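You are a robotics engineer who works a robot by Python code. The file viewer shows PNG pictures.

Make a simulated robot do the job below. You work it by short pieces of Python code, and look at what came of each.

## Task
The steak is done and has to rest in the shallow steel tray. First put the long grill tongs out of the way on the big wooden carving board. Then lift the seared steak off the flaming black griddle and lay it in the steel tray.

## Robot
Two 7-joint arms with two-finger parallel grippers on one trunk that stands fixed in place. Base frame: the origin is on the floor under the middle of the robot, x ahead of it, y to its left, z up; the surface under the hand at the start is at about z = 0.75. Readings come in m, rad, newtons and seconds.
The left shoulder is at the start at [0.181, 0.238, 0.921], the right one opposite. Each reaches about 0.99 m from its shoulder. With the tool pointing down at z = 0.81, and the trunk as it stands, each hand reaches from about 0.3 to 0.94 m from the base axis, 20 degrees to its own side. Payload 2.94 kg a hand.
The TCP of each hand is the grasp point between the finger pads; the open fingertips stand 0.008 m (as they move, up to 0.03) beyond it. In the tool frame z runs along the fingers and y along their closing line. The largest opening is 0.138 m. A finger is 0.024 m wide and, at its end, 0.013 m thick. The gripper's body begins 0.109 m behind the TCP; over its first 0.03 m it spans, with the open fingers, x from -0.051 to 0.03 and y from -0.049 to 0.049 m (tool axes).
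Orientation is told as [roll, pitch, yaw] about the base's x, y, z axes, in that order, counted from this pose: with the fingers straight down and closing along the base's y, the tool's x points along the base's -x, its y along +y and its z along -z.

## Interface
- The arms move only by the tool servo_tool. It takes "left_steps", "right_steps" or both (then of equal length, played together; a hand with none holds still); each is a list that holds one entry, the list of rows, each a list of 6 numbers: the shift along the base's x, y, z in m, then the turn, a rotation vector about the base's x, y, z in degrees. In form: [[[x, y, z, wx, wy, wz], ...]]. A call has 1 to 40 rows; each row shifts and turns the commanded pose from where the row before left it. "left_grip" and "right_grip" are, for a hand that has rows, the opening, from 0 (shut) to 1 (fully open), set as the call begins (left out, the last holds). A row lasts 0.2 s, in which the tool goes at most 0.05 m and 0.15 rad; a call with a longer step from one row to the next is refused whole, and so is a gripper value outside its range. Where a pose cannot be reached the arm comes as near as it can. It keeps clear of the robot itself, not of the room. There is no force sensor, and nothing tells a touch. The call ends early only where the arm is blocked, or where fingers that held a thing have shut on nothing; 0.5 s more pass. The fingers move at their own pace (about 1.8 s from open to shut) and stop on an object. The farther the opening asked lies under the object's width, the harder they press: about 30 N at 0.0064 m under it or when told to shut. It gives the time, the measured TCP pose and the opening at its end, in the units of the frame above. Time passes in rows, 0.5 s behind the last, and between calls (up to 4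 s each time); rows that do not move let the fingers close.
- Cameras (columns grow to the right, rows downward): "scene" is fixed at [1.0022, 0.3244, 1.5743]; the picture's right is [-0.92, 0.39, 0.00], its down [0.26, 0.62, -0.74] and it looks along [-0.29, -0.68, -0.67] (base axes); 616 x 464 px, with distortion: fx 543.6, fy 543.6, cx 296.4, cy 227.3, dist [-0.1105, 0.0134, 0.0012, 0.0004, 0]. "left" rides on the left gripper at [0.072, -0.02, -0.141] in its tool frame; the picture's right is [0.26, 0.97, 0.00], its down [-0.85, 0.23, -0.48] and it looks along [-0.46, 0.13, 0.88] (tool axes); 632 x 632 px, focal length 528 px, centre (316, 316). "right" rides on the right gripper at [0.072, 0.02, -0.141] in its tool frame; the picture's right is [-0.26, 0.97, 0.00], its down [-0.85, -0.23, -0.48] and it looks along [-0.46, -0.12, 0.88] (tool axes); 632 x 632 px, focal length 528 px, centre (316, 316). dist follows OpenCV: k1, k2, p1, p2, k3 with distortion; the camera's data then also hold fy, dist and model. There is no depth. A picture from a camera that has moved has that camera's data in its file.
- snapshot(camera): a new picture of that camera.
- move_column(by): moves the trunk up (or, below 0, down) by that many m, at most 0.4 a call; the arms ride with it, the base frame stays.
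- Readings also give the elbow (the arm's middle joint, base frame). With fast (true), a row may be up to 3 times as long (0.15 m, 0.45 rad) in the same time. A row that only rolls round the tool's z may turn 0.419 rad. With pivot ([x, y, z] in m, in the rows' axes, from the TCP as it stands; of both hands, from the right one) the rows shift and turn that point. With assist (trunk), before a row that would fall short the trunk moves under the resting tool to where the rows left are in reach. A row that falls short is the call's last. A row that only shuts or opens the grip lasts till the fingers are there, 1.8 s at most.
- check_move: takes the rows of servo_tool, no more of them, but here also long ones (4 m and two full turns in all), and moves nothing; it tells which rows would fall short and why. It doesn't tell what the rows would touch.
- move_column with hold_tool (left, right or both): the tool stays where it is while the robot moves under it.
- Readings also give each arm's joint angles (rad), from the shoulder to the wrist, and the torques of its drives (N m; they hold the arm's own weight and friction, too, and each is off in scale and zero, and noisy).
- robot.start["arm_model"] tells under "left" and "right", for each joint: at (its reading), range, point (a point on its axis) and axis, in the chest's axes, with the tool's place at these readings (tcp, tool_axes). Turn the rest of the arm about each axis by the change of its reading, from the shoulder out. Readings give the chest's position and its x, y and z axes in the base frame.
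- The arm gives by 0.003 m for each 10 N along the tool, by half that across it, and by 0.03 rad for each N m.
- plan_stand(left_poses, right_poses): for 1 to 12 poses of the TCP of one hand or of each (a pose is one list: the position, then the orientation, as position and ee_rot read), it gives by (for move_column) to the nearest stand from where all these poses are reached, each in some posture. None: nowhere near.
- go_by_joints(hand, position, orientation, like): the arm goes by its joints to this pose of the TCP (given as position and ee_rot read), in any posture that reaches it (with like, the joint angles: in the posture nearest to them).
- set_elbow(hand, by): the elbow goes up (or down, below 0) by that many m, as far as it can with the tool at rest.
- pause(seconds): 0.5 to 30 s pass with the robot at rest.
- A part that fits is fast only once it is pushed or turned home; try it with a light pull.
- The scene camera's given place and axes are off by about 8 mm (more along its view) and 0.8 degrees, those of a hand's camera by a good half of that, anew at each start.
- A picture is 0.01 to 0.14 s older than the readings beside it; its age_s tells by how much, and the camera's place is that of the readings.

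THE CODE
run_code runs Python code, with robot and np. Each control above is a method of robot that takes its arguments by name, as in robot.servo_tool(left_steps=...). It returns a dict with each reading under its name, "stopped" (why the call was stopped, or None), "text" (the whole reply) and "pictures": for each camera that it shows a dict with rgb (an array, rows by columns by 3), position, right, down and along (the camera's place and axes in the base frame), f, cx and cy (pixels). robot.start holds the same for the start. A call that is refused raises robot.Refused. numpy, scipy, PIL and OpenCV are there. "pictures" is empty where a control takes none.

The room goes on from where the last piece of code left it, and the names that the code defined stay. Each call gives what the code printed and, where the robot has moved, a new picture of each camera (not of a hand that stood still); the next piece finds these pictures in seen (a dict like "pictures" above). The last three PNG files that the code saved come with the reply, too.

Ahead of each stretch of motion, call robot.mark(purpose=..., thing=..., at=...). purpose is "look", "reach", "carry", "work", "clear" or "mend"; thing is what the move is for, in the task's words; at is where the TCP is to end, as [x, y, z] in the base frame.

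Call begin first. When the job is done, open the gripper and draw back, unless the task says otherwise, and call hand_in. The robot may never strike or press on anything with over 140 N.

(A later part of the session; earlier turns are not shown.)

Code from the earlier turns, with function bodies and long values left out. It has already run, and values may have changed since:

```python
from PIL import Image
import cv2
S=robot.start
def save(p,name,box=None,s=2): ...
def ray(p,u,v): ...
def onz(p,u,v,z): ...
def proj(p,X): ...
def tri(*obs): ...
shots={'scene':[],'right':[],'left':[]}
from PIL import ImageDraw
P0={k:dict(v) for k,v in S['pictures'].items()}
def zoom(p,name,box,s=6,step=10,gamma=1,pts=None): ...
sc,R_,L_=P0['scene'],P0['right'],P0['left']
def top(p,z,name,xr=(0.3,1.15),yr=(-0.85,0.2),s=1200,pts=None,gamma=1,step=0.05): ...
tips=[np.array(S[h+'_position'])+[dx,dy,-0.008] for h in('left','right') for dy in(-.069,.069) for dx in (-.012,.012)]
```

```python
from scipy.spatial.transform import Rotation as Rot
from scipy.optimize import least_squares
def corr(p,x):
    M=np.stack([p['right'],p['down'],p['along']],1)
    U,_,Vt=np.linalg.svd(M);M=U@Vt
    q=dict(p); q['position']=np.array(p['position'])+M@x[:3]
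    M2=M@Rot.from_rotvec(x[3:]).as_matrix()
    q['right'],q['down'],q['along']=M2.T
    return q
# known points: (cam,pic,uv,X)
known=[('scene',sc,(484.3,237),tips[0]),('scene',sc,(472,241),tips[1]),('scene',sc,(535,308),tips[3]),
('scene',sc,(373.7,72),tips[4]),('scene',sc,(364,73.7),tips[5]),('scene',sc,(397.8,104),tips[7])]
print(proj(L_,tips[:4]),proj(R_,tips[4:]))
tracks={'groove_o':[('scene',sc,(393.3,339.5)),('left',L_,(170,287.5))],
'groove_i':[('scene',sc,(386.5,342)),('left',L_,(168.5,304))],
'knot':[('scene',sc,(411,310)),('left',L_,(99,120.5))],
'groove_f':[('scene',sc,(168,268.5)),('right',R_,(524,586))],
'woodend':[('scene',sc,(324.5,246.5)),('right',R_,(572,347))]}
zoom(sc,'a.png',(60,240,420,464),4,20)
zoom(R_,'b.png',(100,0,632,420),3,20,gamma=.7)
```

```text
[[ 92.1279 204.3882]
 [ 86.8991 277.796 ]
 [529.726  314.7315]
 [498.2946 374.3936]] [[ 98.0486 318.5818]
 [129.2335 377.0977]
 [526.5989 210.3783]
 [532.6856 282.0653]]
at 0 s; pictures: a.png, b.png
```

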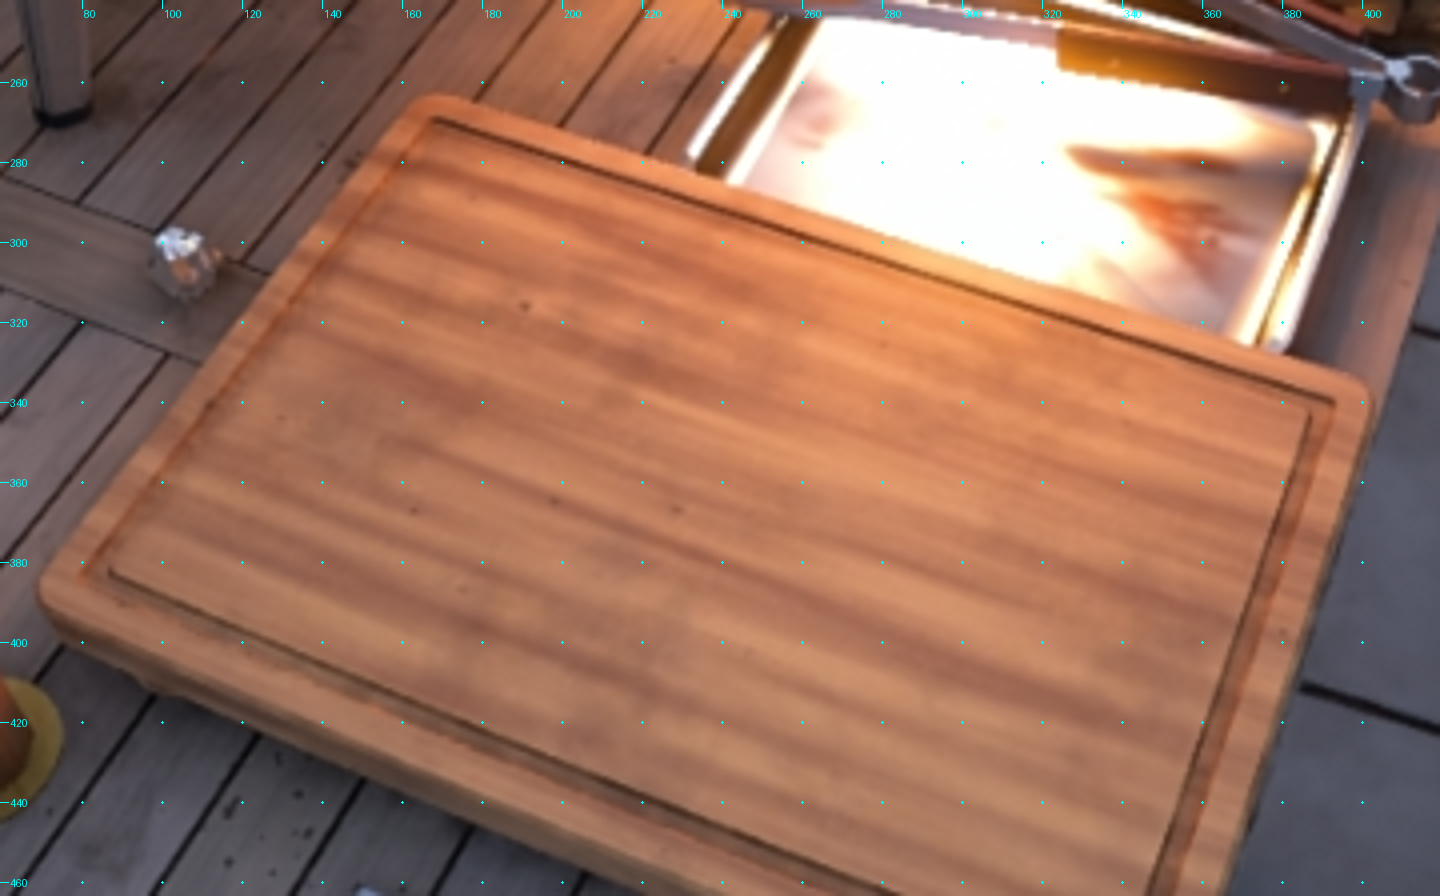

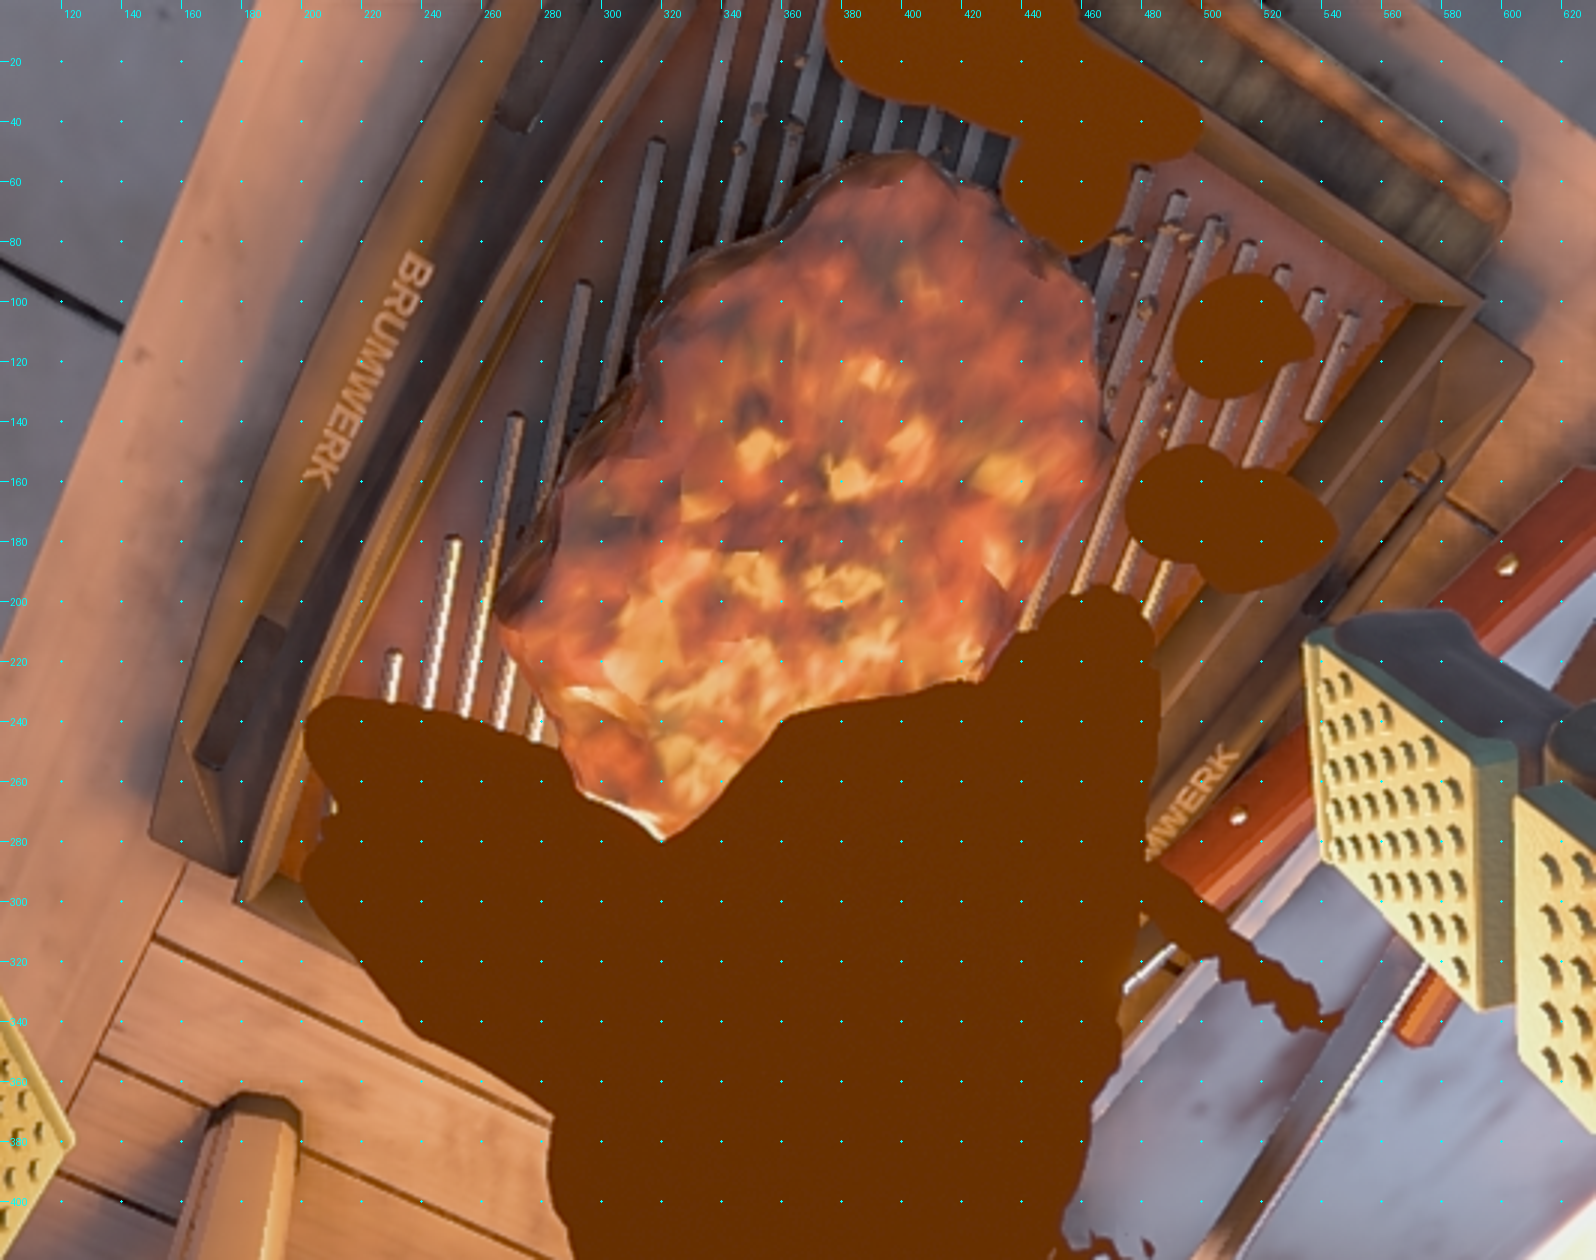

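```python
known+=[('left',L_,(91,215),tips[0]),('left',L_,(88,288),tips[1]),('left',L_,(529,324),tips[2]),('left',L_,(499,380),tips[3]),
('right',R_,(93,322),tips[4]),('right',R_,(124,379),tips[5]),('right',R_,(535,214),tips[6]),('right',R_,(540,286),tips[7])]
tracks.update({'k1':[('scene',sc,(228.5,367)),('left',L_,(73,523))],'k2':[('scene',sc,(198,364.5)),('left',L_,(47,549))],
'k3':[('scene',sc,(379.5,397)),('left',L_,(265,392.5))],'k4':[('scene',sc,(280,325))  ,('left',L_,(24,428))],
'grid_c':[('scene',sc,(413,236.5)),('right',R_,(594,99))]})
cams=['scene','left','right']
def bundle(verbose=True):
    global CX,PT
    names=list(tracks)
    x0=np.concatenate([np.zeros(18)]+[tri(*[(p,*uv) for c,p,uv in tracks[n]])[0] for n in names])
    sig=np.array([.006,.006,.01,.012,.012,.012]+[.003,.003,.004,.007,.007,.007]*2)
    def res(x):
        r=[x[:18]/sig]
        cx={c:x[6*i:6*i+6] for i,c in enumerate(cams)}
        for c,p,uv,X in known: r.append((proj(corr(p,cx[c]),X)[0]-uv)/(1 if c=='scene' else 4))
        for i,n in enumerate(names):
            for c,p,uv in tracks[n]: r.append((proj(corr(p,cx[c]),x[18+3*i:21+3*i])[0]-uv)/(.8 if c=='scene' else 1.5))
        return np.concatenate(r)
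    s=least_squares(res,x0,loss='soft_l1',f_scale=2)
    CX={c:s.x[6*i:6*i+6] for i,c in enumerate(cams)}
    PT={n:s.x[18+3*i:21+3*i] for i,n in enumerate(names)}
    if verbose:
        print(CX)
        print([(c,(proj(corr(p,CX[c]),X)[0]-uv).round(1).tolist()) for c,p,uv,X in known])
        for n in names: print(n,PT[n],[(proj(corr(p,CX[c]),PT[n])[0]-uv).round(1).tolist() for c,p,uv in tracks[n]])
bundle()
scC,LC,RC=corr(sc,CX['scene']),corr(L_,CX['left']),corr(R_,CX['right'])
top(scC,0.80,'a.png')
top(RC,0.80,'b.png')
top(LC,0.80,'c.png')
```

```text
{'scene': array([ 0.0032,  0.0078,  0.006 , -0.0016,  0.0119,  0.0016]), 'left': array([ 0.001 , -0.0028, -0.0006, -0.0014, -0.0057,  0.0052]), 'right': array([-0.0004, -0.0009,  0.004 ,  0.0013,  0.0002, -0.0029])}
[('scene', [0.7, 0.5]), ('scene', [0.3, 0.8]), ('scene', [-1.3, -0.8]), ('scene', [0.0, -0.3]), ('scene', [-0.0, -0.1]), ('scene', [0.3, -0.5]), ('left', [1.4, 0.2]), ('left', [-0.2, -0.4]), ('left', [0.4, -2.3]), ('left', [-0.6, 0.9]), ('right', [0.8, -0.4]), ('right', [1.8, 2.3]), ('right', [-1.5, -1.8]), ('right', [-0.9, -0.4])]
groove_o [ 0.6235 -0.1107  0.8024] [[-0.2, -0.2], [0.3, -0.1]]
groove_i [ 0.6371 -0.1101  0.8031] [[-0.0, -0.0], [0.1, -0.0]]
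knot [ 0.5311 -0.1865  0.7503] [[-0.2, -0.2], [0.4, -0.1]]
groove_f [ 0.9373 -0.4223  0.8051] [[-0.1, -0.1], [0.2, -0.3]]
woodend [ 0.6336 -0.3588  0.8039] [[0.5, 0.2], [-0.3, 0.7]]
k1 [ 0.8989 -0.1696  0.8017] [[0.0, 0.1], [-0.2, 0.0]]
k2 [ 0.9436 -0.1931  0.802 ] [[0.1, 0.2], [-0.3, 0.1]]
k3 [ 0.6995 -0.0236  0.8019] [[0.1, 0.1], [-0.3, 0.1]]
k4 [ 0.7891 -0.2153  0.802 ] [[0.1, 0.2], [-0.4, 0.1]]
grid_c [ 0.4429 -0.3293  0.7868] [[-0.4, -0.0], [0.1, -0.3]]
at 0 s; pictures: a.png, b.png, c.png
```

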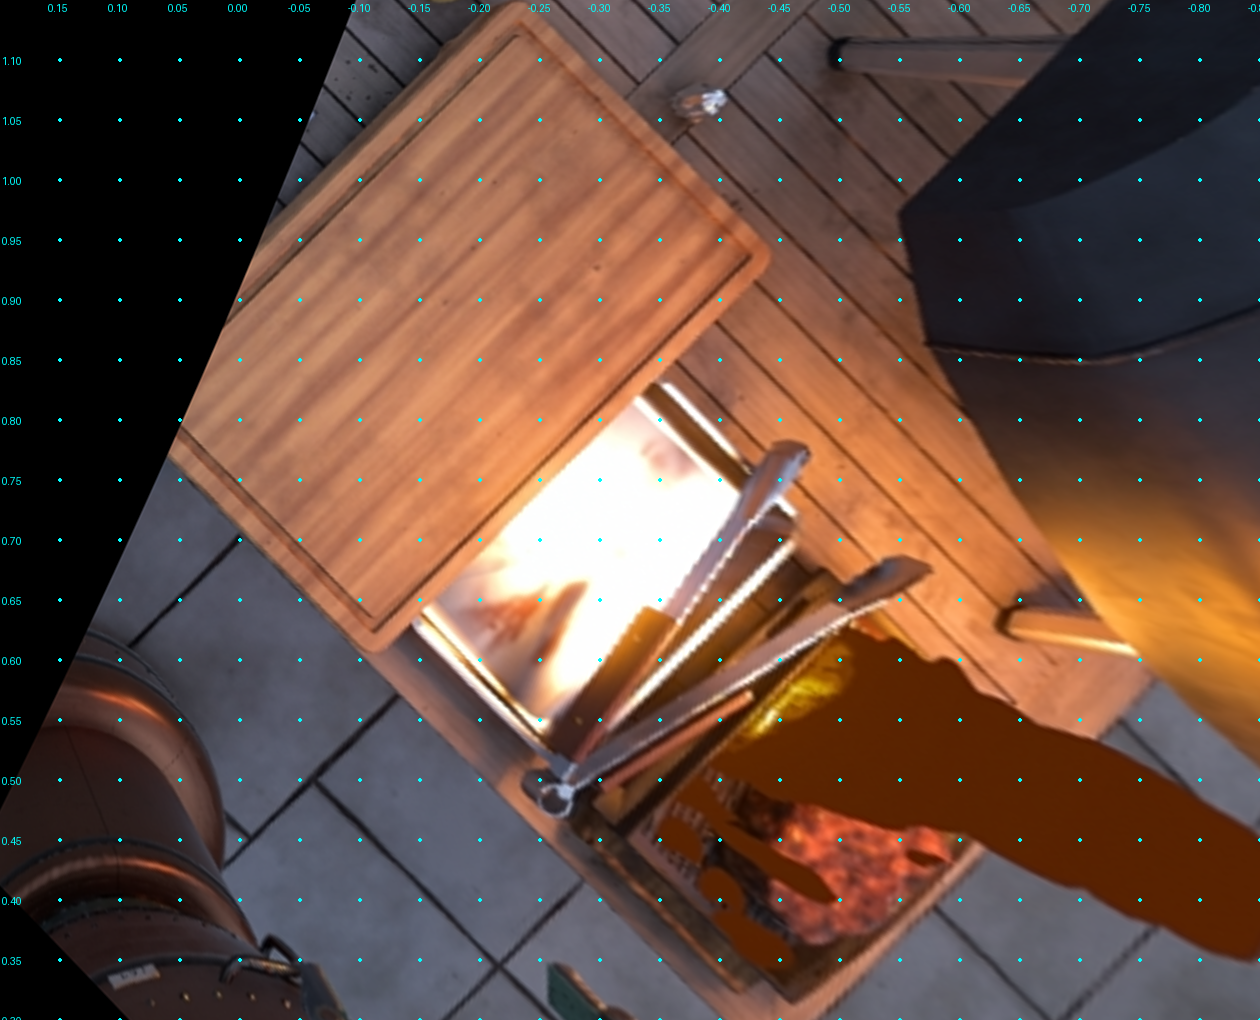

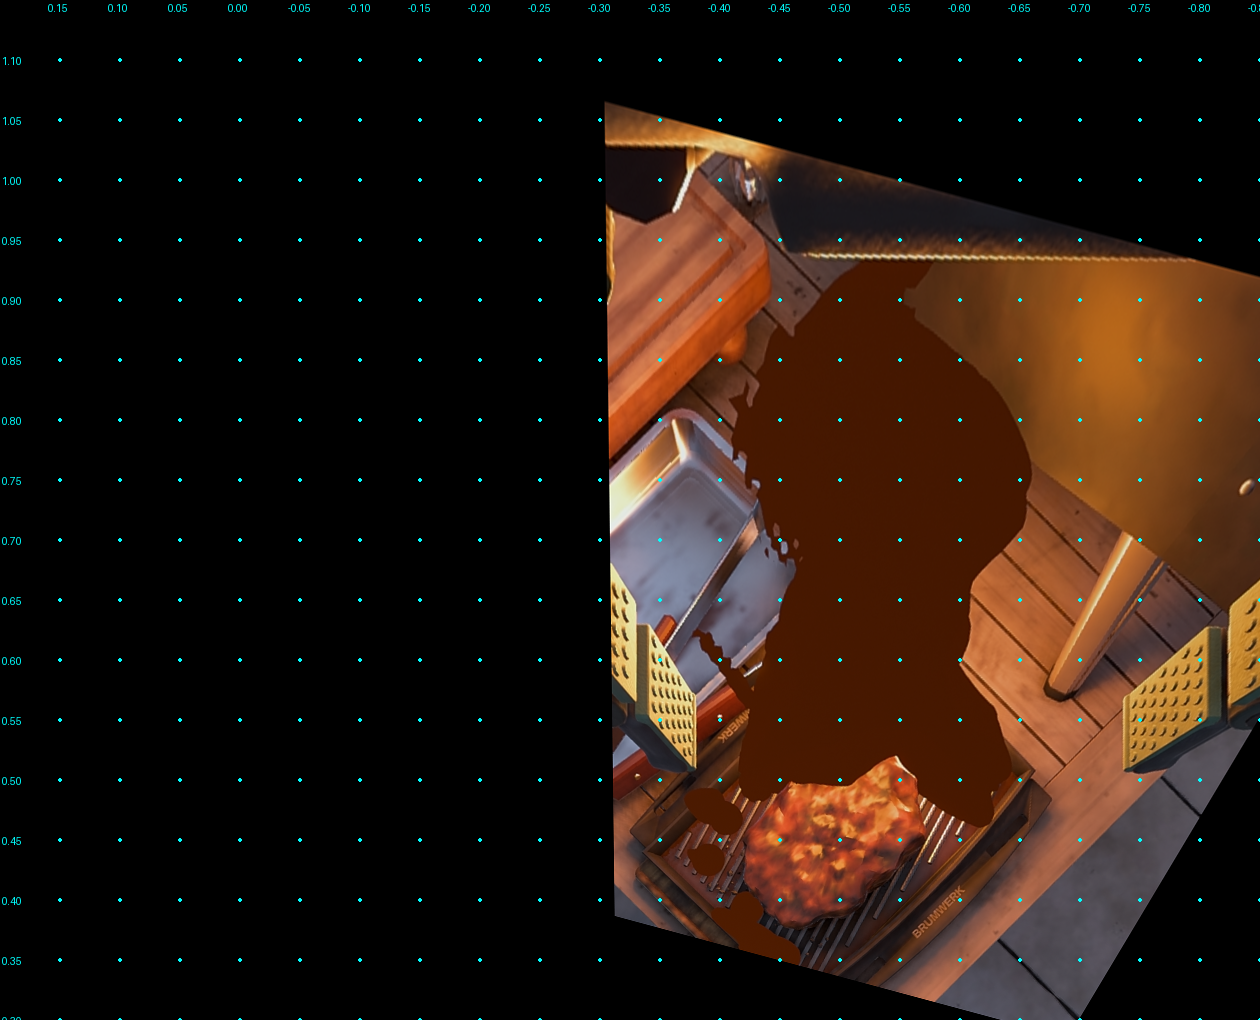

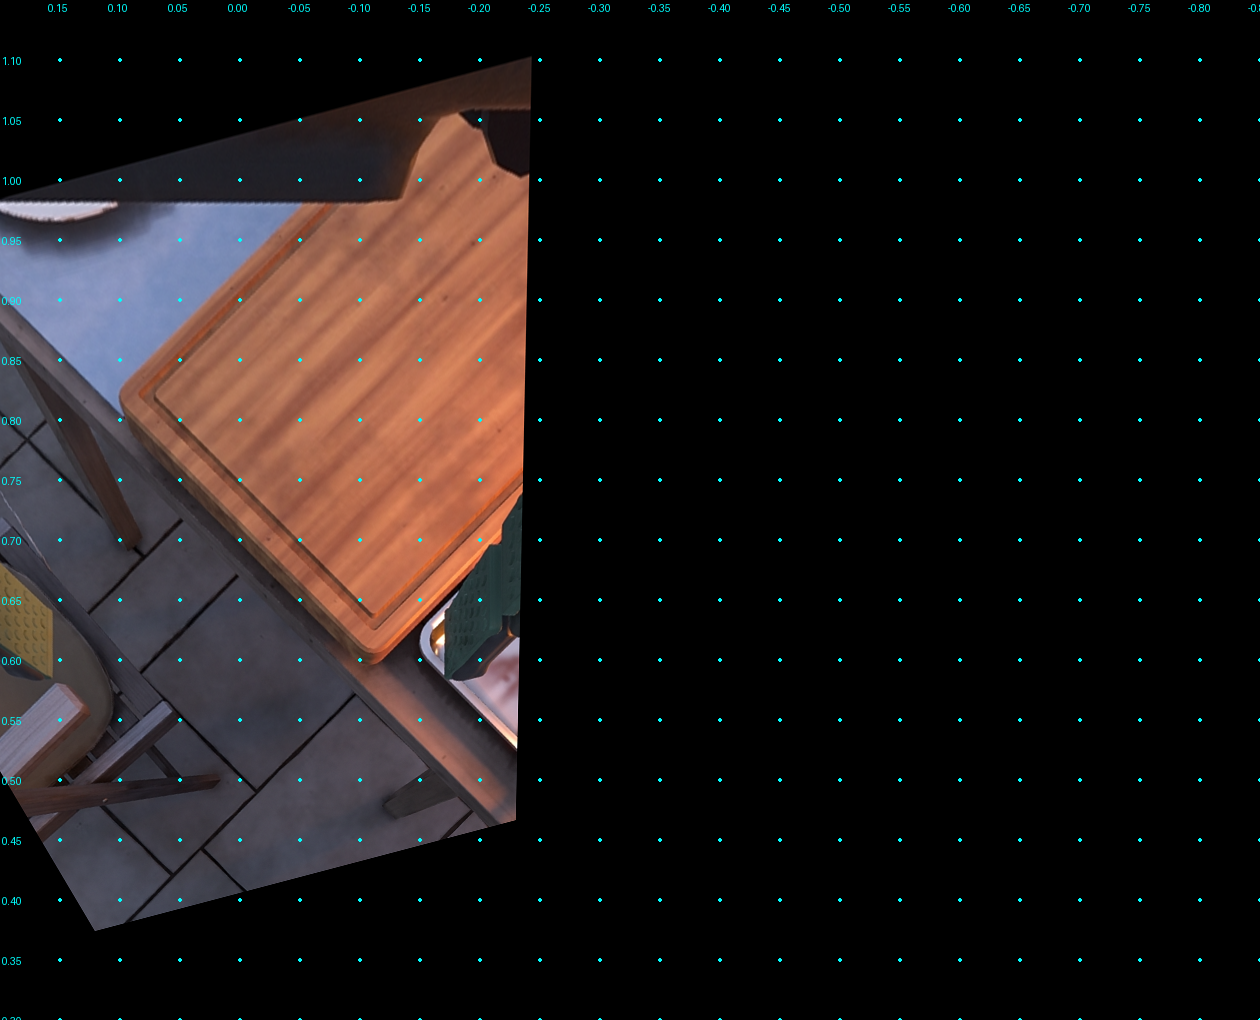

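```python
for n,uv in dict(hinge=(408.5,256),ring=(414.5,258.5),nw_end=(324.5,246.5),nw_beg=(396,257.5),fw_end=(338,219.5),fw_beg=(400,246.5),ntip=(239,231),ftip=(266,191)).items():
    print(n,onz(scC,*uv,0.804))
for n,uv in dict(tr1=(268,226),tr2=(232,278),tr3=(380,326),tr4=(400,270),tr5=(340,240)).items():
    print(n,onz(scC,*uv,0.78))
from scipy.interpolate import PchipInterpolator
def path(wps,vmax=0.04,wmax=6.5,n=None,blend=0.03):
    # wps: [x,y,z,yaw_deg]; rounded corners, eased ends
    W=np.array(wps,float)
    def dist(a,b): return max(np.linalg.norm(a[:3]-b[:3])/vmax,abs(a[3]-b[3])/wmax)
    pts=[W[0]]
    for i in range(1,len(W)-1):
        la=np.linalg.norm(W[i,:3]-W[i-1,:3]);lb=np.linalg.norm(W[i+1,:3]-W[i,:3])
        a=W[i]+(W[i-1]-W[i])*min(.5,blend/la); b=W[i]+(W[i+1]-W[i])*min(.5,blend/lb)
        for t in np.linspace(0,1,12): pts.append((1-t)**2*a+2*t*(1-t)*W[i]+t*t*b)
    pts.append(W[-1]);pts=np.array(pts)
    s=np.concatenate([[0],np.cumsum([dist(pts[i],pts[i+1])+1e-9 for i in range(len(pts)-1)])])
    if n is None: n=int(np.ceil(s[-1]))+3
    v=np.array([min(1,(i+.7)/3,(n-i-.3)/3) for i in range(n)]); ss=np.concatenate([[0],np.cumsum(v)])/v.sum()*s[-1]
    Q=np.stack([np.interp(ss,s,pts[:,k]) for k in range(4)],1); D=np.diff(Q,axis=0)
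    return [[float(d[0]),float(d[1]),float(d[2]),0.,0.,float(d[3])] for d in D]
cur={'left':list(S['left_position'])+[0.],'right':list(S['right_position'])+[0.]}
def seg(a,b): return [b[0]-a[0],b[1]-a[1],b[2]-a[2],0,0,b[3]-a[3]]
w=[cur['left'],[0.586,-0.361,0.90,-48],[0.586,-0.361,0.80,-48],[0.586,-0.361,0.89,-48],[0.835,-0.135,0.89,-45],[0.835,-0.135,0.82,-45],[0.835,-0.135,0.92,-45],[0.7,0.05,1.0,-20]]
print(robot.check_move(left_steps=[[seg(w[i],w[i+1]) for i in range(len(w)-1)]])['text'])
w=[cur['right'],[0.445,-0.49,0.90,-48],[0.445,-0.49,0.79,-48],[0.445,-0.49,0.89,-48],[0.67,-0.30,0.89,-45],[0.67,-0.30,0.77,-45],[0.67,-0.30,0.95,-45]]
print(robot.check_move(right_steps=[[seg(w[i],w[i+1]) for i in range(len(w)-1)]])['text'])
```

```text
hinge [ 0.4933 -0.2702  0.804 ]
ring [ 0.486  -0.2596  0.804 ]
nw_end [ 0.6343 -0.3596  0.804 ]
nw_beg [ 0.5183 -0.2765  0.804 ]
fw_end [ 0.5728 -0.4216  0.804 ]
fw_beg [ 0.4947 -0.2999  0.804 ]
ntip [ 0.7764 -0.4696  0.804 ]
ftip [ 0.6778 -0.5706  0.804 ]
tr1 [ 0.707  -0.4853  0.78  ]
tr2 [ 0.8259 -0.373   0.78  ]
tr3 [ 0.6192 -0.1583  0.78  ]
tr4 [ 0.5138 -0.2625  0.78  ]
tr5 [ 0.5846 -0.386   0.78  ]
left hand would fall short: row 1, 2, 3, 4, 5, 6, 7 (row 1: the arm is stretched; short by 0.033 m and 0.07 rad; another posture of the arm reaches the last pose; with assist the robot looks for a place from which the rows are in reach)
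every row is in reach
at 0 s; pictures: scene
```

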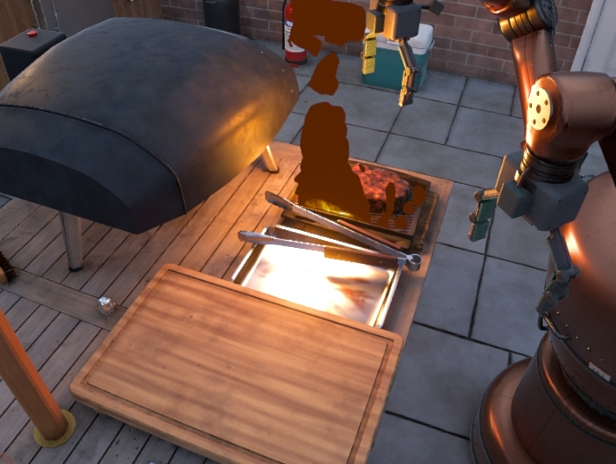

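```python
w=[cur['right'],[0.583,-0.366,0.90,-47],[0.583,-0.366,0.80,-47],[0.583,-0.366,0.88,-47],[0.835,-0.17,0.88,-45],[0.835,-0.17,0.82,-45],[0.835,-0.17,0.91,-45],[0.55,-0.30,0.93,-45],[0.445,-0.49,0.90,-48],[0.445,-0.49,0.79,-48],[0.445,-0.49,0.89,-48],[0.67,-0.32,0.89,-45],[0.67,-0.32,0.77,-45],[0.67,-0.32,0.95,-45]]
r=robot.check_move(right_steps=[[seg(w[i],w[i+1]) for i in range(len(w)-1)]]);print({k:v for k,v in r.items() if k!='pictures'})
print(np.array(path([cur['right'],[0.50,-0.40,0.97,-28],[0.583,-0.366,0.89,-47]],blend=.08)))
```

```text
{'stopped': None, 'text': 'right hand would fall short: row 4, 5, 6, 7 (row 4: joint 2 at its end (1 is at the shoulder); short by 0.155 m and 0.017 rad; another posture of the arm reaches the last pose; with assist the robot looks for a place from which the rows are in reach)', 'right hand would fall short': 'row 4, 5, 6, 7 (row 4: joint 2 at its end (1 is at the shoulder); short by 0.155 m and 0.017 rad; another posture of the arm reaches the last pose; with assist the robot looks for a place from which the rows are in reach)'}
[[ 0.0035  0.0059 -0.0033  0.      0.     -1.3135]
 [ 0.0085  0.0143 -0.0081  0.      0.     -3.19  ]
 [ 0.0134  0.0227 -0.0128  0.      0.     -5.0664]
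 [ 0.015   0.0251 -0.0143  0.      0.     -5.6294]
 [ 0.0159  0.0236 -0.0152  0.      0.     -5.6294]
 [ 0.0177  0.0209 -0.017   0.      0.     -5.6294]
 [ 0.0199  0.0175 -0.0191  0.      0.     -5.6294]
 [ 0.0228  0.0127 -0.0219  0.      0.     -5.6025]
 [ 0.0215  0.0088 -0.0208  0.      0.     -4.9288]
 [ 0.0136  0.0056 -0.0131  0.      0.     -3.1033]
 [ 0.0056  0.0023 -0.0054  0.      0.     -1.2778]]
at 0 s; pictures: scene
```

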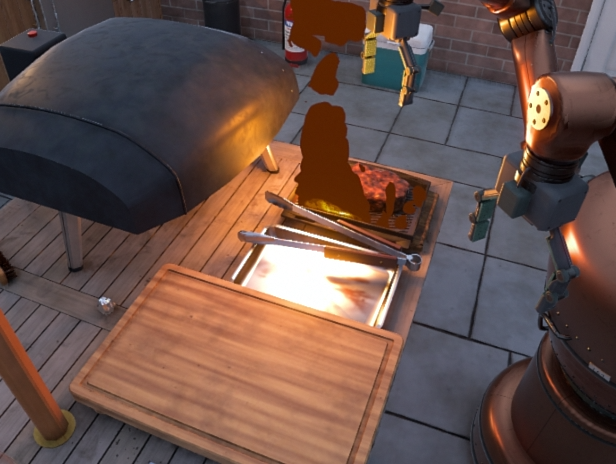

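```python
AM=S['arm_model']
def fk(hand,q,chest=None,full=False):
    m=AM[hand]; cp,ca=chest if chest else (S['chest position'],S['chest axes'])
    R=np.array(ca).T; t=np.array(cp,float); P=[];A=[]
    for i in range(7):
        a=np.array(m['axis'][i]);a/=np.linalg.norm(a);p=np.array(m['point'][i]);th=q[i]-m['at'][i]
        P.append(R@p+t);A.append(R@a)
        K=np.array([[0,-a[2],a[1]],[a[2],0,-a[0]],[-a[1],a[0],0]]);Ri=np.eye(3)+np.sin(th)*K+(1-np.cos(th))*K@K
        t=t+R@(p-Ri@p);R=R@Ri
    X=R@np.array(m['tcp'])+t; T=R@np.array(m['tool_axes']).T
    return (X,T,np.array(P),np.array(A)) if full else (X,T)
T0=np.diag([-1.,1,-1])
def Tm(yaw,pitch=0,roll=0): return Rot.from_euler('xyz',[roll,pitch,yaw],degrees=True).as_matrix()@T0
def ik(hand,X,T,q0,chest=None,it=80):
    q=np.array(q0,float);lo,hi=np.array(AM[hand]['range']).T
    for _ in range(it):
        x,t,P,A=fk(hand,q,chest,True)
        e=np.concatenate([X-x,0.3*Rot.from_matrix(T@t.T).as_rotvec()])
        if np.linalg.norm(e)<1e-4: break
        J=np.vstack([np.cross(A,x-P).T,0.3*A.T])
        for k in range(2):
            dq=J.T@np.linalg.solve(J@J.T+1e-4*np.eye(6),e)
            bl=((q<=lo+1e-6)&(dq<0))|((q>=hi-1e-6)&(dq>0))
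            if not bl.any():break
            J[:,bl]=0
        q=np.clip(q+dq*min(1,.4/(abs(dq).max()+1e-9)),lo,hi)
    return q,np.linalg.norm(e)
q0=np.array(S['right_joint angles']);print(fk('right',q0,full=True)[:3])
rng=np.random.default_rng(0);lo,hi=np.array(AM['right']['range']).T
for X,yaw in (([0.583,-0.366,0.89],-47),([0.835,-0.17,0.86],-45),([0.445,-0.49,0.80],-48)):
    sols=[]
    for k in range(60):
        q,e=ik('right',np.array(X),Tm(yaw),rng.uniform(lo,hi) if k else q0)
        if e<1e-3: sols.append(np.concatenate([q,fk('right',q,full=True)[2][3]]))
    print(X);print(np.array(sorted(sols,key=lambda a:a[0])).round(2))
```

```text
(array([ 0.4247, -0.5254,  1.0423]), array([[-1.    , -0.0001,  0.0002],
       [-0.    ,  1.    , -0.0006],
       [-0.0002, -0.0006, -1.    ]]), array([[ 0.1533, -0.1753,  0.8934],
       [ 0.1755, -0.2457,  0.8965],
       [ 0.1443, -0.3256,  0.969 ],
       [ 0.0994, -0.5094,  1.1531],
       [ 0.1961, -0.5087,  1.2153],
       [ 0.4246, -0.5252,  1.2994],
       [ 0.4246, -0.5253,  1.2443]]))
[0.583, -0.366, 0.89]
[[-1.15  2.15  2.1   1.93  2.01 -1.89  1.72  0.31 -0.56  1.03]
 [-1.15  2.15  2.1   1.93  2.01 -1.89  1.72  0.31 -0.56  1.03]
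 [-1.05  2.15  1.98  1.92  2.03 -1.86  1.71  0.3  -0.56  1.03]
 [-0.25  2.17  1.08  1.91  2.17 -1.69  1.61  0.28 -0.54  1.09]
 [-0.07  2.25  0.64  1.59 -0.96  1.63 -1.94  0.28 -0.53  1.11]
 [ 0.19  2.41  0.21  1.63 -0.77  1.47 -2.07  0.26 -0.49  1.16]
 [ 0.22  2.46  0.12  1.64 -0.71  1.43 -2.12  0.25 -0.48  1.17]
 [ 0.23  2.41  0.42  1.91  2.38 -1.45  1.42  0.25 -0.49  1.17]
 [ 0.26  2.57 -0.01  1.66 -0.6   1.36 -2.2   0.25 -0.45  1.19]
 [ 0.29  2.57  0.24  1.89  2.52 -1.34  1.29  0.24 -0.45  1.2 ]
 [ 1.61  1.6  -0.54  2.04  2.04 -2.01  1.82  0.34 -0.57  0.99]
 [ 1.61  1.6  -0.54  2.04  2.04 -2.01  1.82  0.34 -0.57  0.99]
 [ 1.67  1.63 -0.63  2.04  2.05 -1.97  1.81  0.33 -0.57  1.  ]
 [ 1.79  1.62 -0.9   1.68 -1.28  1.96 -1.74  0.34 -0.57  1.01]
 [ 2.26 -0.11  1.35  2.06  1.13  2.01  2.35  0.5  -0.05  0.99]
 [ 2.27 -0.11  1.36  2.06  1.13  2.    2.35  0.5  -0.05  0.99]
 [ 2.27 -0.08  1.48  1.69 -1.81 -2.01 -0.39  0.51 -0.06  0.99]
 [ 2.28  1.71 -1.36  2.06  2.09 -1.81  1.72  0.3  -0.57  1.05]
 [ 2.33 -0.09  1.55  1.69 -1.85 -1.95 -0.37  0.5  -0.06  1.01]
 [ 2.34 -0.12  1.44  2.06  1.11  1.93  2.39  0.49 -0.05  1.01]
 [ 2.37  1.69 -1.62  1.7  -1.18  1.8  -1.8   0.31 -0.56  1.06]
 [ 2.38 -0.09  1.62  1.69 -1.88 -1.9  -0.36  0.49 -0.05  1.03]
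 [ 2.39  1.69 -1.64  1.7  -1.18  1.8  -1.8   0.31 -0.56  1.06]
 [ 2.39 -0.09  1.64  1.69 -1.89 -1.89 -0.35  0.49 -0.05  1.03]
 [ 2.44 -0.09  1.7   1.7  -1.93 -1.84 -0.33  0.48 -0.05  1.04]
 [ 2.51 -0.11  1.63  2.06  1.05  1.76  2.47  0.46 -0.04  1.06]
 [ 2.54  1.71 -1.66  2.06  2.1  -1.75  1.69  0.3  -0.56  1.07]
 [ 2.55 -0.1   1.67  2.05  1.03  1.73  2.49  0.46 -0.04  1.08]
 [ 2.71  1.7  -1.86  2.05  2.11 -1.72  1.67  0.29 -0.56  1.08]
 [ 2.83  0.01  1.99  2.03  0.88  1.46  2.66  0.4  -0.06  1.17]
 [ 2.91  1.64 -2.29  1.7  -1.09  1.66 -1.87  0.29 -0.55  1.1 ]
 [ 2.92  1.64 -2.3   1.7  -1.09  1.66 -1.87  0.29 -0.55  1.1 ]
 [ 2.92  1.64 -2.31  1.7  -1.09  1.66 -1.87  0.29 -0.55  1.1 ]
 [ 2.93  1.67 -2.13  2.04  2.12 -1.66  1.64  0.28 -0.55  1.1 ]
 [ 2.95  0.12  2.39  1.74 -2.39 -1.34 -0.    0.38 -0.09  1.2 ]
 [ 2.96  1.66 -2.17  2.04  2.13 -1.65  1.64  0.28 -0.55  1.1 ]
 [ 2.96  1.63 -2.36  1.7  -1.08  1.65 -1.88  0.29 -0.55  1.11]]
[0.835, -0.17, 0.86]
[[ 1.98  0.74 -0.9   1.08  1.49 -2.    1.57  0.54 -0.32  0.97]
 [ 1.99  0.75 -0.92  1.08  1.5  -1.99  1.57  0.54 -0.33  0.98]
 [ 2.02  0.76 -0.99  1.09  1.56 -1.96  1.57  0.54 -0.33  0.99]
 [ 2.11  0.76 -1.19  0.63 -1.58  1.88 -2.    0.54 -0.32  1.01]
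 [ 2.12  0.76 -1.2   0.63 -1.57  1.88 -2.    0.54 -0.32  1.01]
 [ 2.12  0.76 -1.22  0.63 -1.55  1.87 -2.    0.54 -0.32  1.01]
 [ 2.18  0.78 -1.43  0.63 -1.37  1.81 -2.01  0.53 -0.32  1.03]
 [ 2.19  0.78 -1.45  0.63 -1.35  1.8  -2.01  0.53 -0.32  1.03]
 [ 2.2   0.78 -1.48  0.64 -1.32  1.79 -2.01  0.53 -0.32  1.03]
 [ 2.2  -0.    1.35  0.64 -1.18 -2.    0.66  0.52 -0.1   0.98]
 [ 2.21 -0.05  1.48  1.09  1.67  2.01 -2.93  0.52 -0.08  0.97]
 [ 2.21 -0.05  1.48  1.09  1.67  2.01 -2.93  0.52 -0.08  0.97]
 [ 2.21 -0.    1.37  0.64 -1.2  -2.    0.66  0.52 -0.09  0.98]
 [ 2.21 -0.05  1.49  1.09  1.66  2.   -2.93  0.52 -0.08  0.98]
 [ 2.21 -0.    1.38  0.64 -1.21 -1.99  0.66  0.52 -0.09  0.99]
 [ 2.22 -0.    1.41  0.64 -1.25 -1.98  0.66  0.52 -0.09  0.99]
 [ 2.24 -0.    1.49  0.64 -1.31 -1.96  0.65  0.52 -0.09  0.99]
 [ 2.25  0.78 -1.67  0.65 -1.17  1.73 -2.03  0.53 -0.31  1.05]
 [ 2.27 -0.    1.59  0.63 -1.41 -1.93  0.65  0.52 -0.09  1.  ]
 [ 2.28  0.78 -1.77  0.65 -1.08  1.71 -2.04  0.52 -0.31  1.06]
 [ 2.32  0.    1.76  0.63 -1.56 -1.87  0.64  0.51 -0.09  1.01]
 [ 2.35  0.01  1.84  0.63 -1.64 -1.85  0.64  0.51 -0.09  1.02]
 [ 2.39  0.02  2.    0.63 -1.77 -1.8   0.65  0.51 -0.09  1.03]
 [ 2.45  0.74 -2.31  0.71 -0.63  1.56 -2.13  0.51 -0.29  1.1 ]
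 [ 2.47  0.73 -2.39  0.72 -0.57  1.54 -2.15  0.51 -0.29  1.1 ]
 [ 2.49  0.75 -2.05  1.02  2.33 -1.51  1.37  0.5  -0.29  1.12]
 [ 2.51  0.74 -2.09  1.01  2.37 -1.5   1.36  0.5  -0.28  1.12]
 [ 2.51  0.69 -2.54  0.74 -0.43  1.5  -2.19  0.5  -0.28  1.11]
 [ 2.53  0.12  2.57  0.67 -2.3  -1.62  0.71  0.49 -0.1   1.08]
 [ 2.61  0.17  2.47  1.02  0.85  1.52 -2.75  0.48 -0.12  1.11]]
[0.445, -0.49, 0.8]
[[-1.15  1.62  1.68  1.91 -1.26  1.66 -2.06  0.12 -0.61  1.02]
 [-1.15  1.59  1.81  2.28  1.99 -1.64  1.43  0.11 -0.6   1.02]
 [-1.15  1.62  1.68  1.91 -1.26  1.66 -2.06  0.12 -0.61  1.02]
 [-1.14  1.59  1.8   2.28  1.99 -1.65  1.43  0.11 -0.6   1.02]
 [-0.97  1.63  1.55  1.91 -1.28  1.72 -2.05  0.12 -0.61  1.  ]
 [-0.9   1.63  1.5   1.91 -1.29  1.74 -2.04  0.13 -0.61  0.99]
 [-0.66  1.62  1.32  1.91 -1.32  1.81 -2.02  0.13 -0.62  0.97]
 [-0.65  1.59  1.44  2.28  1.96 -1.81  1.49  0.12 -0.62  0.96]
 [-0.39  1.59  1.13  1.91 -1.36  1.9  -1.99  0.15 -0.62  0.94]
 [-0.29  1.54  1.18  2.29  1.95 -1.94  1.54  0.14 -0.62  0.92]
 [-0.17  1.56  0.99  1.91 -1.4   1.99 -1.97  0.16 -0.62  0.91]
 [-0.15  1.55  0.98  1.92 -1.4   1.99 -1.97  0.16 -0.62  0.91]
 [-0.13  1.55  0.97  1.92 -1.41  2.   -1.97  0.16 -0.62  0.91]
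 [ 1.    2.52 -0.66  2.31  2.29 -1.2   1.14  0.1  -0.5   1.16]
 [ 1.03  2.51 -0.67  2.31  2.28 -1.22  1.15  0.1  -0.51  1.16]
 [ 1.03  2.47 -0.9   2.01 -0.9   1.26 -2.34  0.11 -0.52  1.14]
 [ 1.14  2.46 -0.72  2.32  2.23 -1.29  1.2   0.1  -0.52  1.14]
 [ 1.26  2.41 -0.79  2.33  2.18 -1.35  1.25  0.1  -0.54  1.11]
 [ 1.35  2.34 -1.03  2.   -1.06  1.43 -2.21  0.11 -0.56  1.09]
 [ 1.39  2.33 -1.06  2.   -1.07  1.45 -2.2   0.11 -0.56  1.08]
 [ 1.45  2.32 -1.09  2.   -1.09  1.48 -2.18  0.11 -0.57  1.08]
 [ 1.93  0.18  1.28  2.37  1.2   2.01  1.76  0.55 -0.19  0.9 ]
 [ 1.93  0.18  1.29  2.37  1.2   2.    1.77  0.55 -0.19  0.9 ]
 [ 1.94  0.21  1.39  1.99 -1.72 -2.01 -0.99  0.56 -0.2   0.91]
 [ 1.95  0.18  1.3   2.37  1.2   1.98  1.77  0.55 -0.18  0.91]
 [ 1.95  0.21  1.39  1.99 -1.72 -2.   -0.98  0.56 -0.2   0.91]
 [ 1.96  2.24 -1.44  2.   -1.24  1.66 -2.1   0.12 -0.6   1.02]
 [ 2.02  0.16  1.35  2.37  1.19  1.9   1.8   0.55 -0.17  0.93]
 [ 2.09  0.19  1.52  2.   -1.79 -1.85 -0.95  0.55 -0.17  0.96]
 [ 2.14  0.19  1.56  2.   -1.82 -1.79 -0.94  0.55 -0.17  0.97]
 [ 2.22  0.15  1.5   2.37  1.15  1.69  1.88  0.54 -0.15  1.  ]
 [ 2.31  0.19  1.72  2.01 -1.91 -1.61 -0.88  0.53 -0.15  1.03]
 [ 2.35  2.24 -1.72  2.   -1.33  1.78 -2.06  0.13 -0.61  0.98]
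 [ 2.38  0.19  1.77  2.01 -1.95 -1.54 -0.85  0.52 -0.15  1.06]
 [ 2.41  2.27 -1.65  2.37  1.95 -1.79  1.45  0.12 -0.61  0.97]
 [ 2.78  2.31 -1.93  2.37  1.89 -1.94  1.5   0.13 -0.61  0.92]
 [ 2.89  0.37  2.22  2.05 -2.37 -1.02 -0.48  0.41 -0.18  1.22]
 [ 2.93  2.34 -2.04  2.37  1.87 -2.01  1.52  0.14 -0.61  0.9 ]
 [ 2.93  2.34 -2.04  2.37  1.87 -2.01  1.52  0.14 -0.61  0.9 ]
 [ 2.96  2.31 -2.15  1.98 -1.48  2.01 -2.02  0.16 -0.61  0.91]]
at 0 s; pictures: none, as the robot has not moved
```

```python
H=np.array([0.581,-0.364,0.885])
for like in ([1.9,1.68,-0.9,2.05,2.07,-1.89,1.77],[2.15,1.7,-1.2,2.06,2.09,-1.83,1.72]):
    q1,e=ik('right',H,Tm(-47),like);print(q1,e)
    for t in np.linspace(0,1,11):
        x,T,P,A=fk('right',q0+(q1-q0)*t,full=True);print(round(t,1),x,T[:,2],P[3])
    q=q1
    for a,b in (([0.581,-0.364,0.885],[0.581,-0.364,0.80]),([0.581,-0.364,0.80],[0.581,-0.364,0.87]),([0.581,-0.364,0.87],[0.835,-0.17,0.87]),([0.835,-0.17,0.87],[0.835,-0.17,0.82]),([0.835,-0.17,0.82],[0.835,-0.17,0.89]),([0.835,-0.17,0.89],[0.445,-0.49,0.90]),([0.445,-0.49,0.90],[0.445,-0.49,0.80])):
        for t in np.linspace(0,1,15): q,e=ik('right',np.array(a)*(1-t)+np.array(b)*t,Tm(-47),q)
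        print(b,q,round(e,4))
```

```text
[ 1.8861  1.6862 -0.9086  2.0673  2.0694 -1.8823  1.772 ] 2.0257207633527362e-07
0.0 [ 0.4247 -0.5254  1.0423] [ 0.0002 -0.0006 -1.    ] [ 0.0994 -0.5094  1.1531]
0.1 [ 0.4344 -0.5311  1.0169] [-0.002   0.0363 -0.9993] [ 0.1077 -0.5315  1.1309]
0.2 [ 0.4473 -0.5311  0.9922] [-0.0071  0.0666 -0.9977] [ 0.1202 -0.5507  1.1092]
0.3 [ 0.4629 -0.5253  0.9689] [-0.0143  0.0891 -0.9959] [ 0.1367 -0.5665  1.0887]
0.4 [ 0.4804 -0.5142  0.9479] [-0.0223  0.1031 -0.9944] [ 0.1566 -0.5788  1.07  ]
0.5 [ 0.4989 -0.4982  0.9297] [-0.0297  0.108  -0.9937] [ 0.1796 -0.5874  1.0537]
0.6 [ 0.5177 -0.4777  0.9145] [-0.0348  0.1035 -0.994 ] [ 0.205  -0.5923  1.0402]
0.7 [ 0.5359 -0.4533  0.9025] [-0.036   0.0899 -0.9953] [ 0.2321 -0.5933  1.03  ]
0.8 [ 0.5529 -0.4258  0.8937] [-0.0316  0.0675 -0.9972] [ 0.2603 -0.5905  1.0235]
0.9 [ 0.5681 -0.3958  0.888 ] [-0.02    0.0371 -0.9991] [ 0.2887 -0.584   1.0206]
1.0 [ 0.581 -0.364  0.885] [ 0.  0. -1.] [ 0.3167 -0.5739  1.0216]
[0.581, -0.364, 0.8] [ 1.7406  1.7343 -0.9843  2.1948  1.9572 -1.6782  1.7572] 0.0001
[0.581, -0.364, 0.87] [ 1.8595  1.6981 -0.92    2.0933  2.0529 -1.8454  1.7677] 0.0
[0.835, -0.17, 0.87] [ 2.0894  0.7865 -1.1093  1.065   1.6512 -1.912   1.5983] 0.0
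[0.835, -0.17, 0.82] [ 2.007   0.8137 -1.1181  1.164   1.637  -1.8424  1.6377] 0.0
[0.835, -0.17, 0.89] [ 2.1247  0.7704 -1.1081  1.0141  1.6529 -1.9393  1.5765] 0.0001
[0.445, -0.49, 0.9] [ 1.8394  2.2203 -0.9131  2.1889  2.2093 -1.8597  1.3864] 0.0
[0.445, -0.49, 0.8] [ 1.7588  2.2952 -1.1373  2.3598  2.0585 -1.5668  1.3445] 0.0
[ 2.1402  1.7128 -1.2083  2.0729  2.0818 -1.8214  1.7415] 9.857815623263905e-05
0.0 [ 0.4247 -0.5254  1.0423] [ 0.0002 -0.0006 -1.    ] [ 0.0994 -0.5094  1.1531]
0.1 [ 0.4324 -0.5344  1.015 ] [ 0.0056  0.0476 -0.9988] [ 0.1042 -0.5326  1.1286]
0.2 [ 0.4447 -0.5361  0.9881] [ 0.0053  0.0883 -0.996 ] [ 0.1144 -0.5525  1.1049]
0.3 [ 0.4606 -0.5308  0.9629] [ 0.0003  0.1198 -0.9928] [ 0.1297 -0.5688  1.0831]
0.4 [ 0.479  -0.519   0.9405] [-0.0079  0.1402 -0.99  ] [ 0.1494 -0.5813  1.064 ]
0.5 [ 0.4987 -0.5015  0.9216] [-0.0174  0.1485 -0.9887] [ 0.1726 -0.5897  1.0485]
0.6 [ 0.5184 -0.4792  0.9066] [-0.0258  0.1439 -0.9892] [ 0.1984 -0.594   1.0373]
0.7 [ 0.5373 -0.4531  0.8957] [-0.0306  0.1261 -0.9915] [ 0.2259 -0.5941  1.0308]
0.8 [ 0.5543 -0.4244  0.8887] [-0.0294  0.0955 -0.995 ] [ 0.2538 -0.5903  1.0292]
0.9 [ 0.569  -0.3943  0.8853] [-0.0198  0.053  -0.9984] [ 0.281  -0.5825  1.0328]
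1.0 [ 0.5809 -0.364   0.885 ] [-0.  0. -1.] [ 0.3065 -0.5711  1.0413]
[0.581, -0.364, 0.8] [ 2.0086  1.7532 -1.2897  2.2002  1.9638 -1.6266  1.7389] 0.0001
[0.581, -0.364, 0.87] [ 2.117   1.723  -1.2211  2.0989  2.064  -1.7867  1.7397] 0.0
[0.835, -0.17, 0.87] [ 2.1822  0.8151 -1.3157  1.0612  1.8002 -1.8143  1.5802] 0.0
[0.835, -0.17, 0.82] [ 2.1105  0.8448 -1.3298  1.1612  1.7836 -1.7352  1.6207] 0.0
[0.835, -0.17, 0.89] [ 2.2121  0.7975 -1.3116  1.0099  1.8031 -1.8465  1.5586] 0.0001
[0.445, -0.49, 0.9] [ 2.1686  2.1808 -1.1738  2.2016  2.1682 -1.9506  1.4457] 0.0
[0.445, -0.49, 0.8] [ 2.0704  2.2708 -1.3808  2.3684  2.0028 -1.6768  1.3916] 0.0
at 0 s; pictures: none, as the robot has not moved
```

```python
print(tri((scC,325,140),(RC,385,470)),tri((scC,327,105),(RC,400,570)))
for H in ([0.50,-0.32,0.92],[0.53,-0.32,0.91]):
  for like in ([2.0,1.85,-1.0,2.15,2.15,-1.85,1.77],):
    q1,e=ik('right',np.array(H),Tm(-47),like);print(q1,e)
    for t in np.linspace(0,1,11):
        x,T,P,A=fk('right',q0+(q1-q0)*t,full=True);print(round(t,1),x,(x+.075*T[:,1])[:2],(x-.075*T[:,1])[:2],P[3])
```

```text
(array([ 0.5712, -0.5176,  0.9519]), [0.0094, 0.0094]) (array([ 0.5636, -0.5209,  1.0259]), [0.0037, 0.0037])
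[ 2.1021  1.7498 -0.9238  2.2426  2.298  -1.9055  1.9753] 5.993410433780818e-07
0.0 [ 0.4247 -0.5254  1.0423] [ 0.4247 -0.4504] [ 0.4247 -0.6004] [ 0.0994 -0.5094  1.1531]
0.1 [ 0.4295 -0.5224  1.0182] [ 0.4382 -0.448 ] [ 0.4209 -0.5968] [ 0.1033 -0.5311  1.1302]
0.2 [ 0.4375 -0.5137  0.9958] [ 0.4539 -0.4408] [ 0.4211 -0.5867] [ 0.1122 -0.5499  1.108 ]
0.3 [ 0.4476 -0.4998  0.9759] [ 0.4709 -0.429 ] [ 0.4243 -0.5706] [ 0.1258 -0.5657  1.0875]
0.4 [ 0.4588 -0.4812  0.9589] [ 0.4882 -0.4127] [ 0.4294 -0.5496] [ 0.1434 -0.578   1.0695]
0.5 [ 0.47   -0.4587  0.9453] [ 0.5047 -0.3927] [ 0.4353 -0.5246] [ 0.1643 -0.5868  1.0546]
0.6 [ 0.4803 -0.4331  0.9349] [ 0.5197 -0.3698] [ 0.4408 -0.4965] [ 0.1879 -0.5919  1.0435]
0.7 [ 0.4888 -0.4055  0.9276] [ 0.5326 -0.3449] [ 0.4451 -0.4662] [ 0.2131 -0.5933  1.0367]
0.8 [ 0.4952 -0.3768  0.923 ] [ 0.5428 -0.319 ] [ 0.4475 -0.4346] [ 0.2391 -0.5911  1.0344]
0.9 [ 0.4989 -0.348   0.9207] [ 0.5502 -0.2934] [ 0.4476 -0.4027] [ 0.2648 -0.5853  1.0367]
1.0 [ 0.5  -0.32  0.92] [ 0.5548 -0.2688] [ 0.4452 -0.3712] [ 0.2893 -0.5762  1.0436]
[ 2.0669  1.7008 -0.9544  2.1919  2.2216 -1.8896  1.9421] 7.834261408537321e-05
0.0 [ 0.4247 -0.5254  1.0423] [ 0.4247 -0.4504] [ 0.4247 -0.6004] [ 0.0994 -0.5094  1.1531]
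0.1 [ 0.4316 -0.5253  1.0168] [ 0.4404 -0.4509] [ 0.4228 -0.5997] [ 0.1051 -0.532   1.1296]
0.2 [ 0.442  -0.5189  0.9928] [ 0.4587 -0.4461] [ 0.4253 -0.5918] [ 0.1159 -0.5515  1.1068]
0.3 [ 0.4548 -0.5067  0.9711] [ 0.4785 -0.436 ] [ 0.4311 -0.5774] [ 0.1313 -0.5675  1.0858]
0.4 [ 0.469  -0.4891  0.9526] [ 0.4988 -0.4208] [ 0.4392 -0.5574] [ 0.1509 -0.5798  1.0672]
0.5 [ 0.4834 -0.467   0.9375] [ 0.5186 -0.4012] [ 0.4482 -0.5327] [ 0.1739 -0.5882  1.052 ]
0.6 [ 0.4971 -0.4411  0.9259] [ 0.537 -0.378] [ 0.4572 -0.5042] [ 0.1995 -0.5926  1.0406]
0.7 [ 0.5092 -0.4125  0.9178] [ 0.5533 -0.3521] [ 0.465  -0.4729] [ 0.2267 -0.593   1.0335]
0.8 [ 0.5189 -0.3821  0.9128] [ 0.5668 -0.3245] [ 0.471  -0.4397] [ 0.2546 -0.5894  1.0311]
0.9 [ 0.5259 -0.3509  0.9103] [ 0.5774 -0.2964] [ 0.4744 -0.4054] [ 0.2822 -0.5819  1.0334]
1.0 [ 0.53   -0.32    0.9099] [ 0.5848 -0.2688] [ 0.4751 -0.3711] [ 0.3083 -0.5707  1.0404]
at 0 s; pictures: none, as the robot has not moved
```

```python
robot.mark(purpose='reach',thing='long grill tongs',at=[0.583,-0.366,0.80])
r=robot.go_by_joints(hand='right',position=[0.535,-0.32,0.91],orientation=[0,0,float(np.radians(-47))],like=[2.07,1.70,-0.98,2.19,2.22,-1.88,1.94])
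print(r['text'])
```

```text
time_s: 2.9
left_position: [0.5093, -0.0307, 1.0128]
left_ee_rot: [0.001, 0.0, 0.001]
left_finger_gap: 0.1381
left_joint angles: [2.367, 0.728, -0.834, 1.772, 2.22, -2.011, 1.845]
left_joint torques: [19.84, 6.93, 8.04, -3.87, -1.08, 0.13, -0.06]
left_elbow: [0.5052, 0.2877, 1.1067]
right_position: [0.5352, -0.32, 0.9102]
right_ee_rot: [-0.001, 0.0, -0.822]
right_finger_gap: 0.1381
right_joint angles: [2.033, 1.684, -0.92, 2.176, 2.211, -1.902, 1.944]
right_joint torques: [14.3, 2.71, 9.22, -6.51, -0.91, -0.06, 0.07]
right_elbow: [0.3128, -0.57, 1.0396]
trunk travel left (down, up): [-0.071, 0.663]
chest position: [0.1352, -0.0005, 0.9008]
chest axes: [[0.927, 0.0001, -0.375], [0.0, 1.0, 0.0002], [0.375, -0.0002, 0.927]]
at 3 s; pictures: scene, right
```

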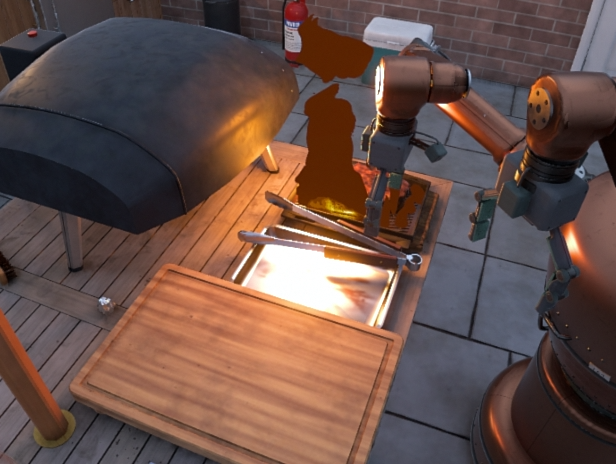

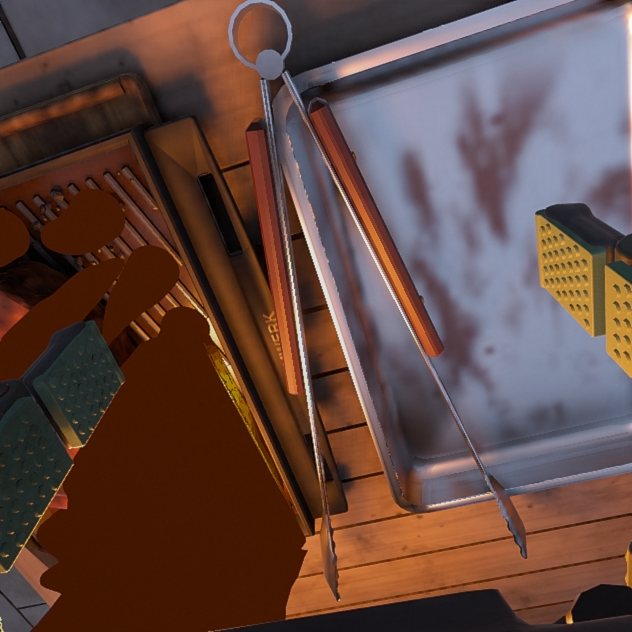

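```python
R1=seen['right'];S1=seen['scene'];rd1=r
zoom(R1,'a.png',(100,0,470,420),3.5,20,gamma=.7)
zoom(R1,'b.png',(250,320,632,632),3.5,20,gamma=.7)
top(corr(R1,CX['right']),0.804,'c.png',(0.40,0.85),(-0.62,-0.13),2600,gamma=.7,step=.02)
```

```text
at 3 s; pictures: a.png, b.png, c.png
```

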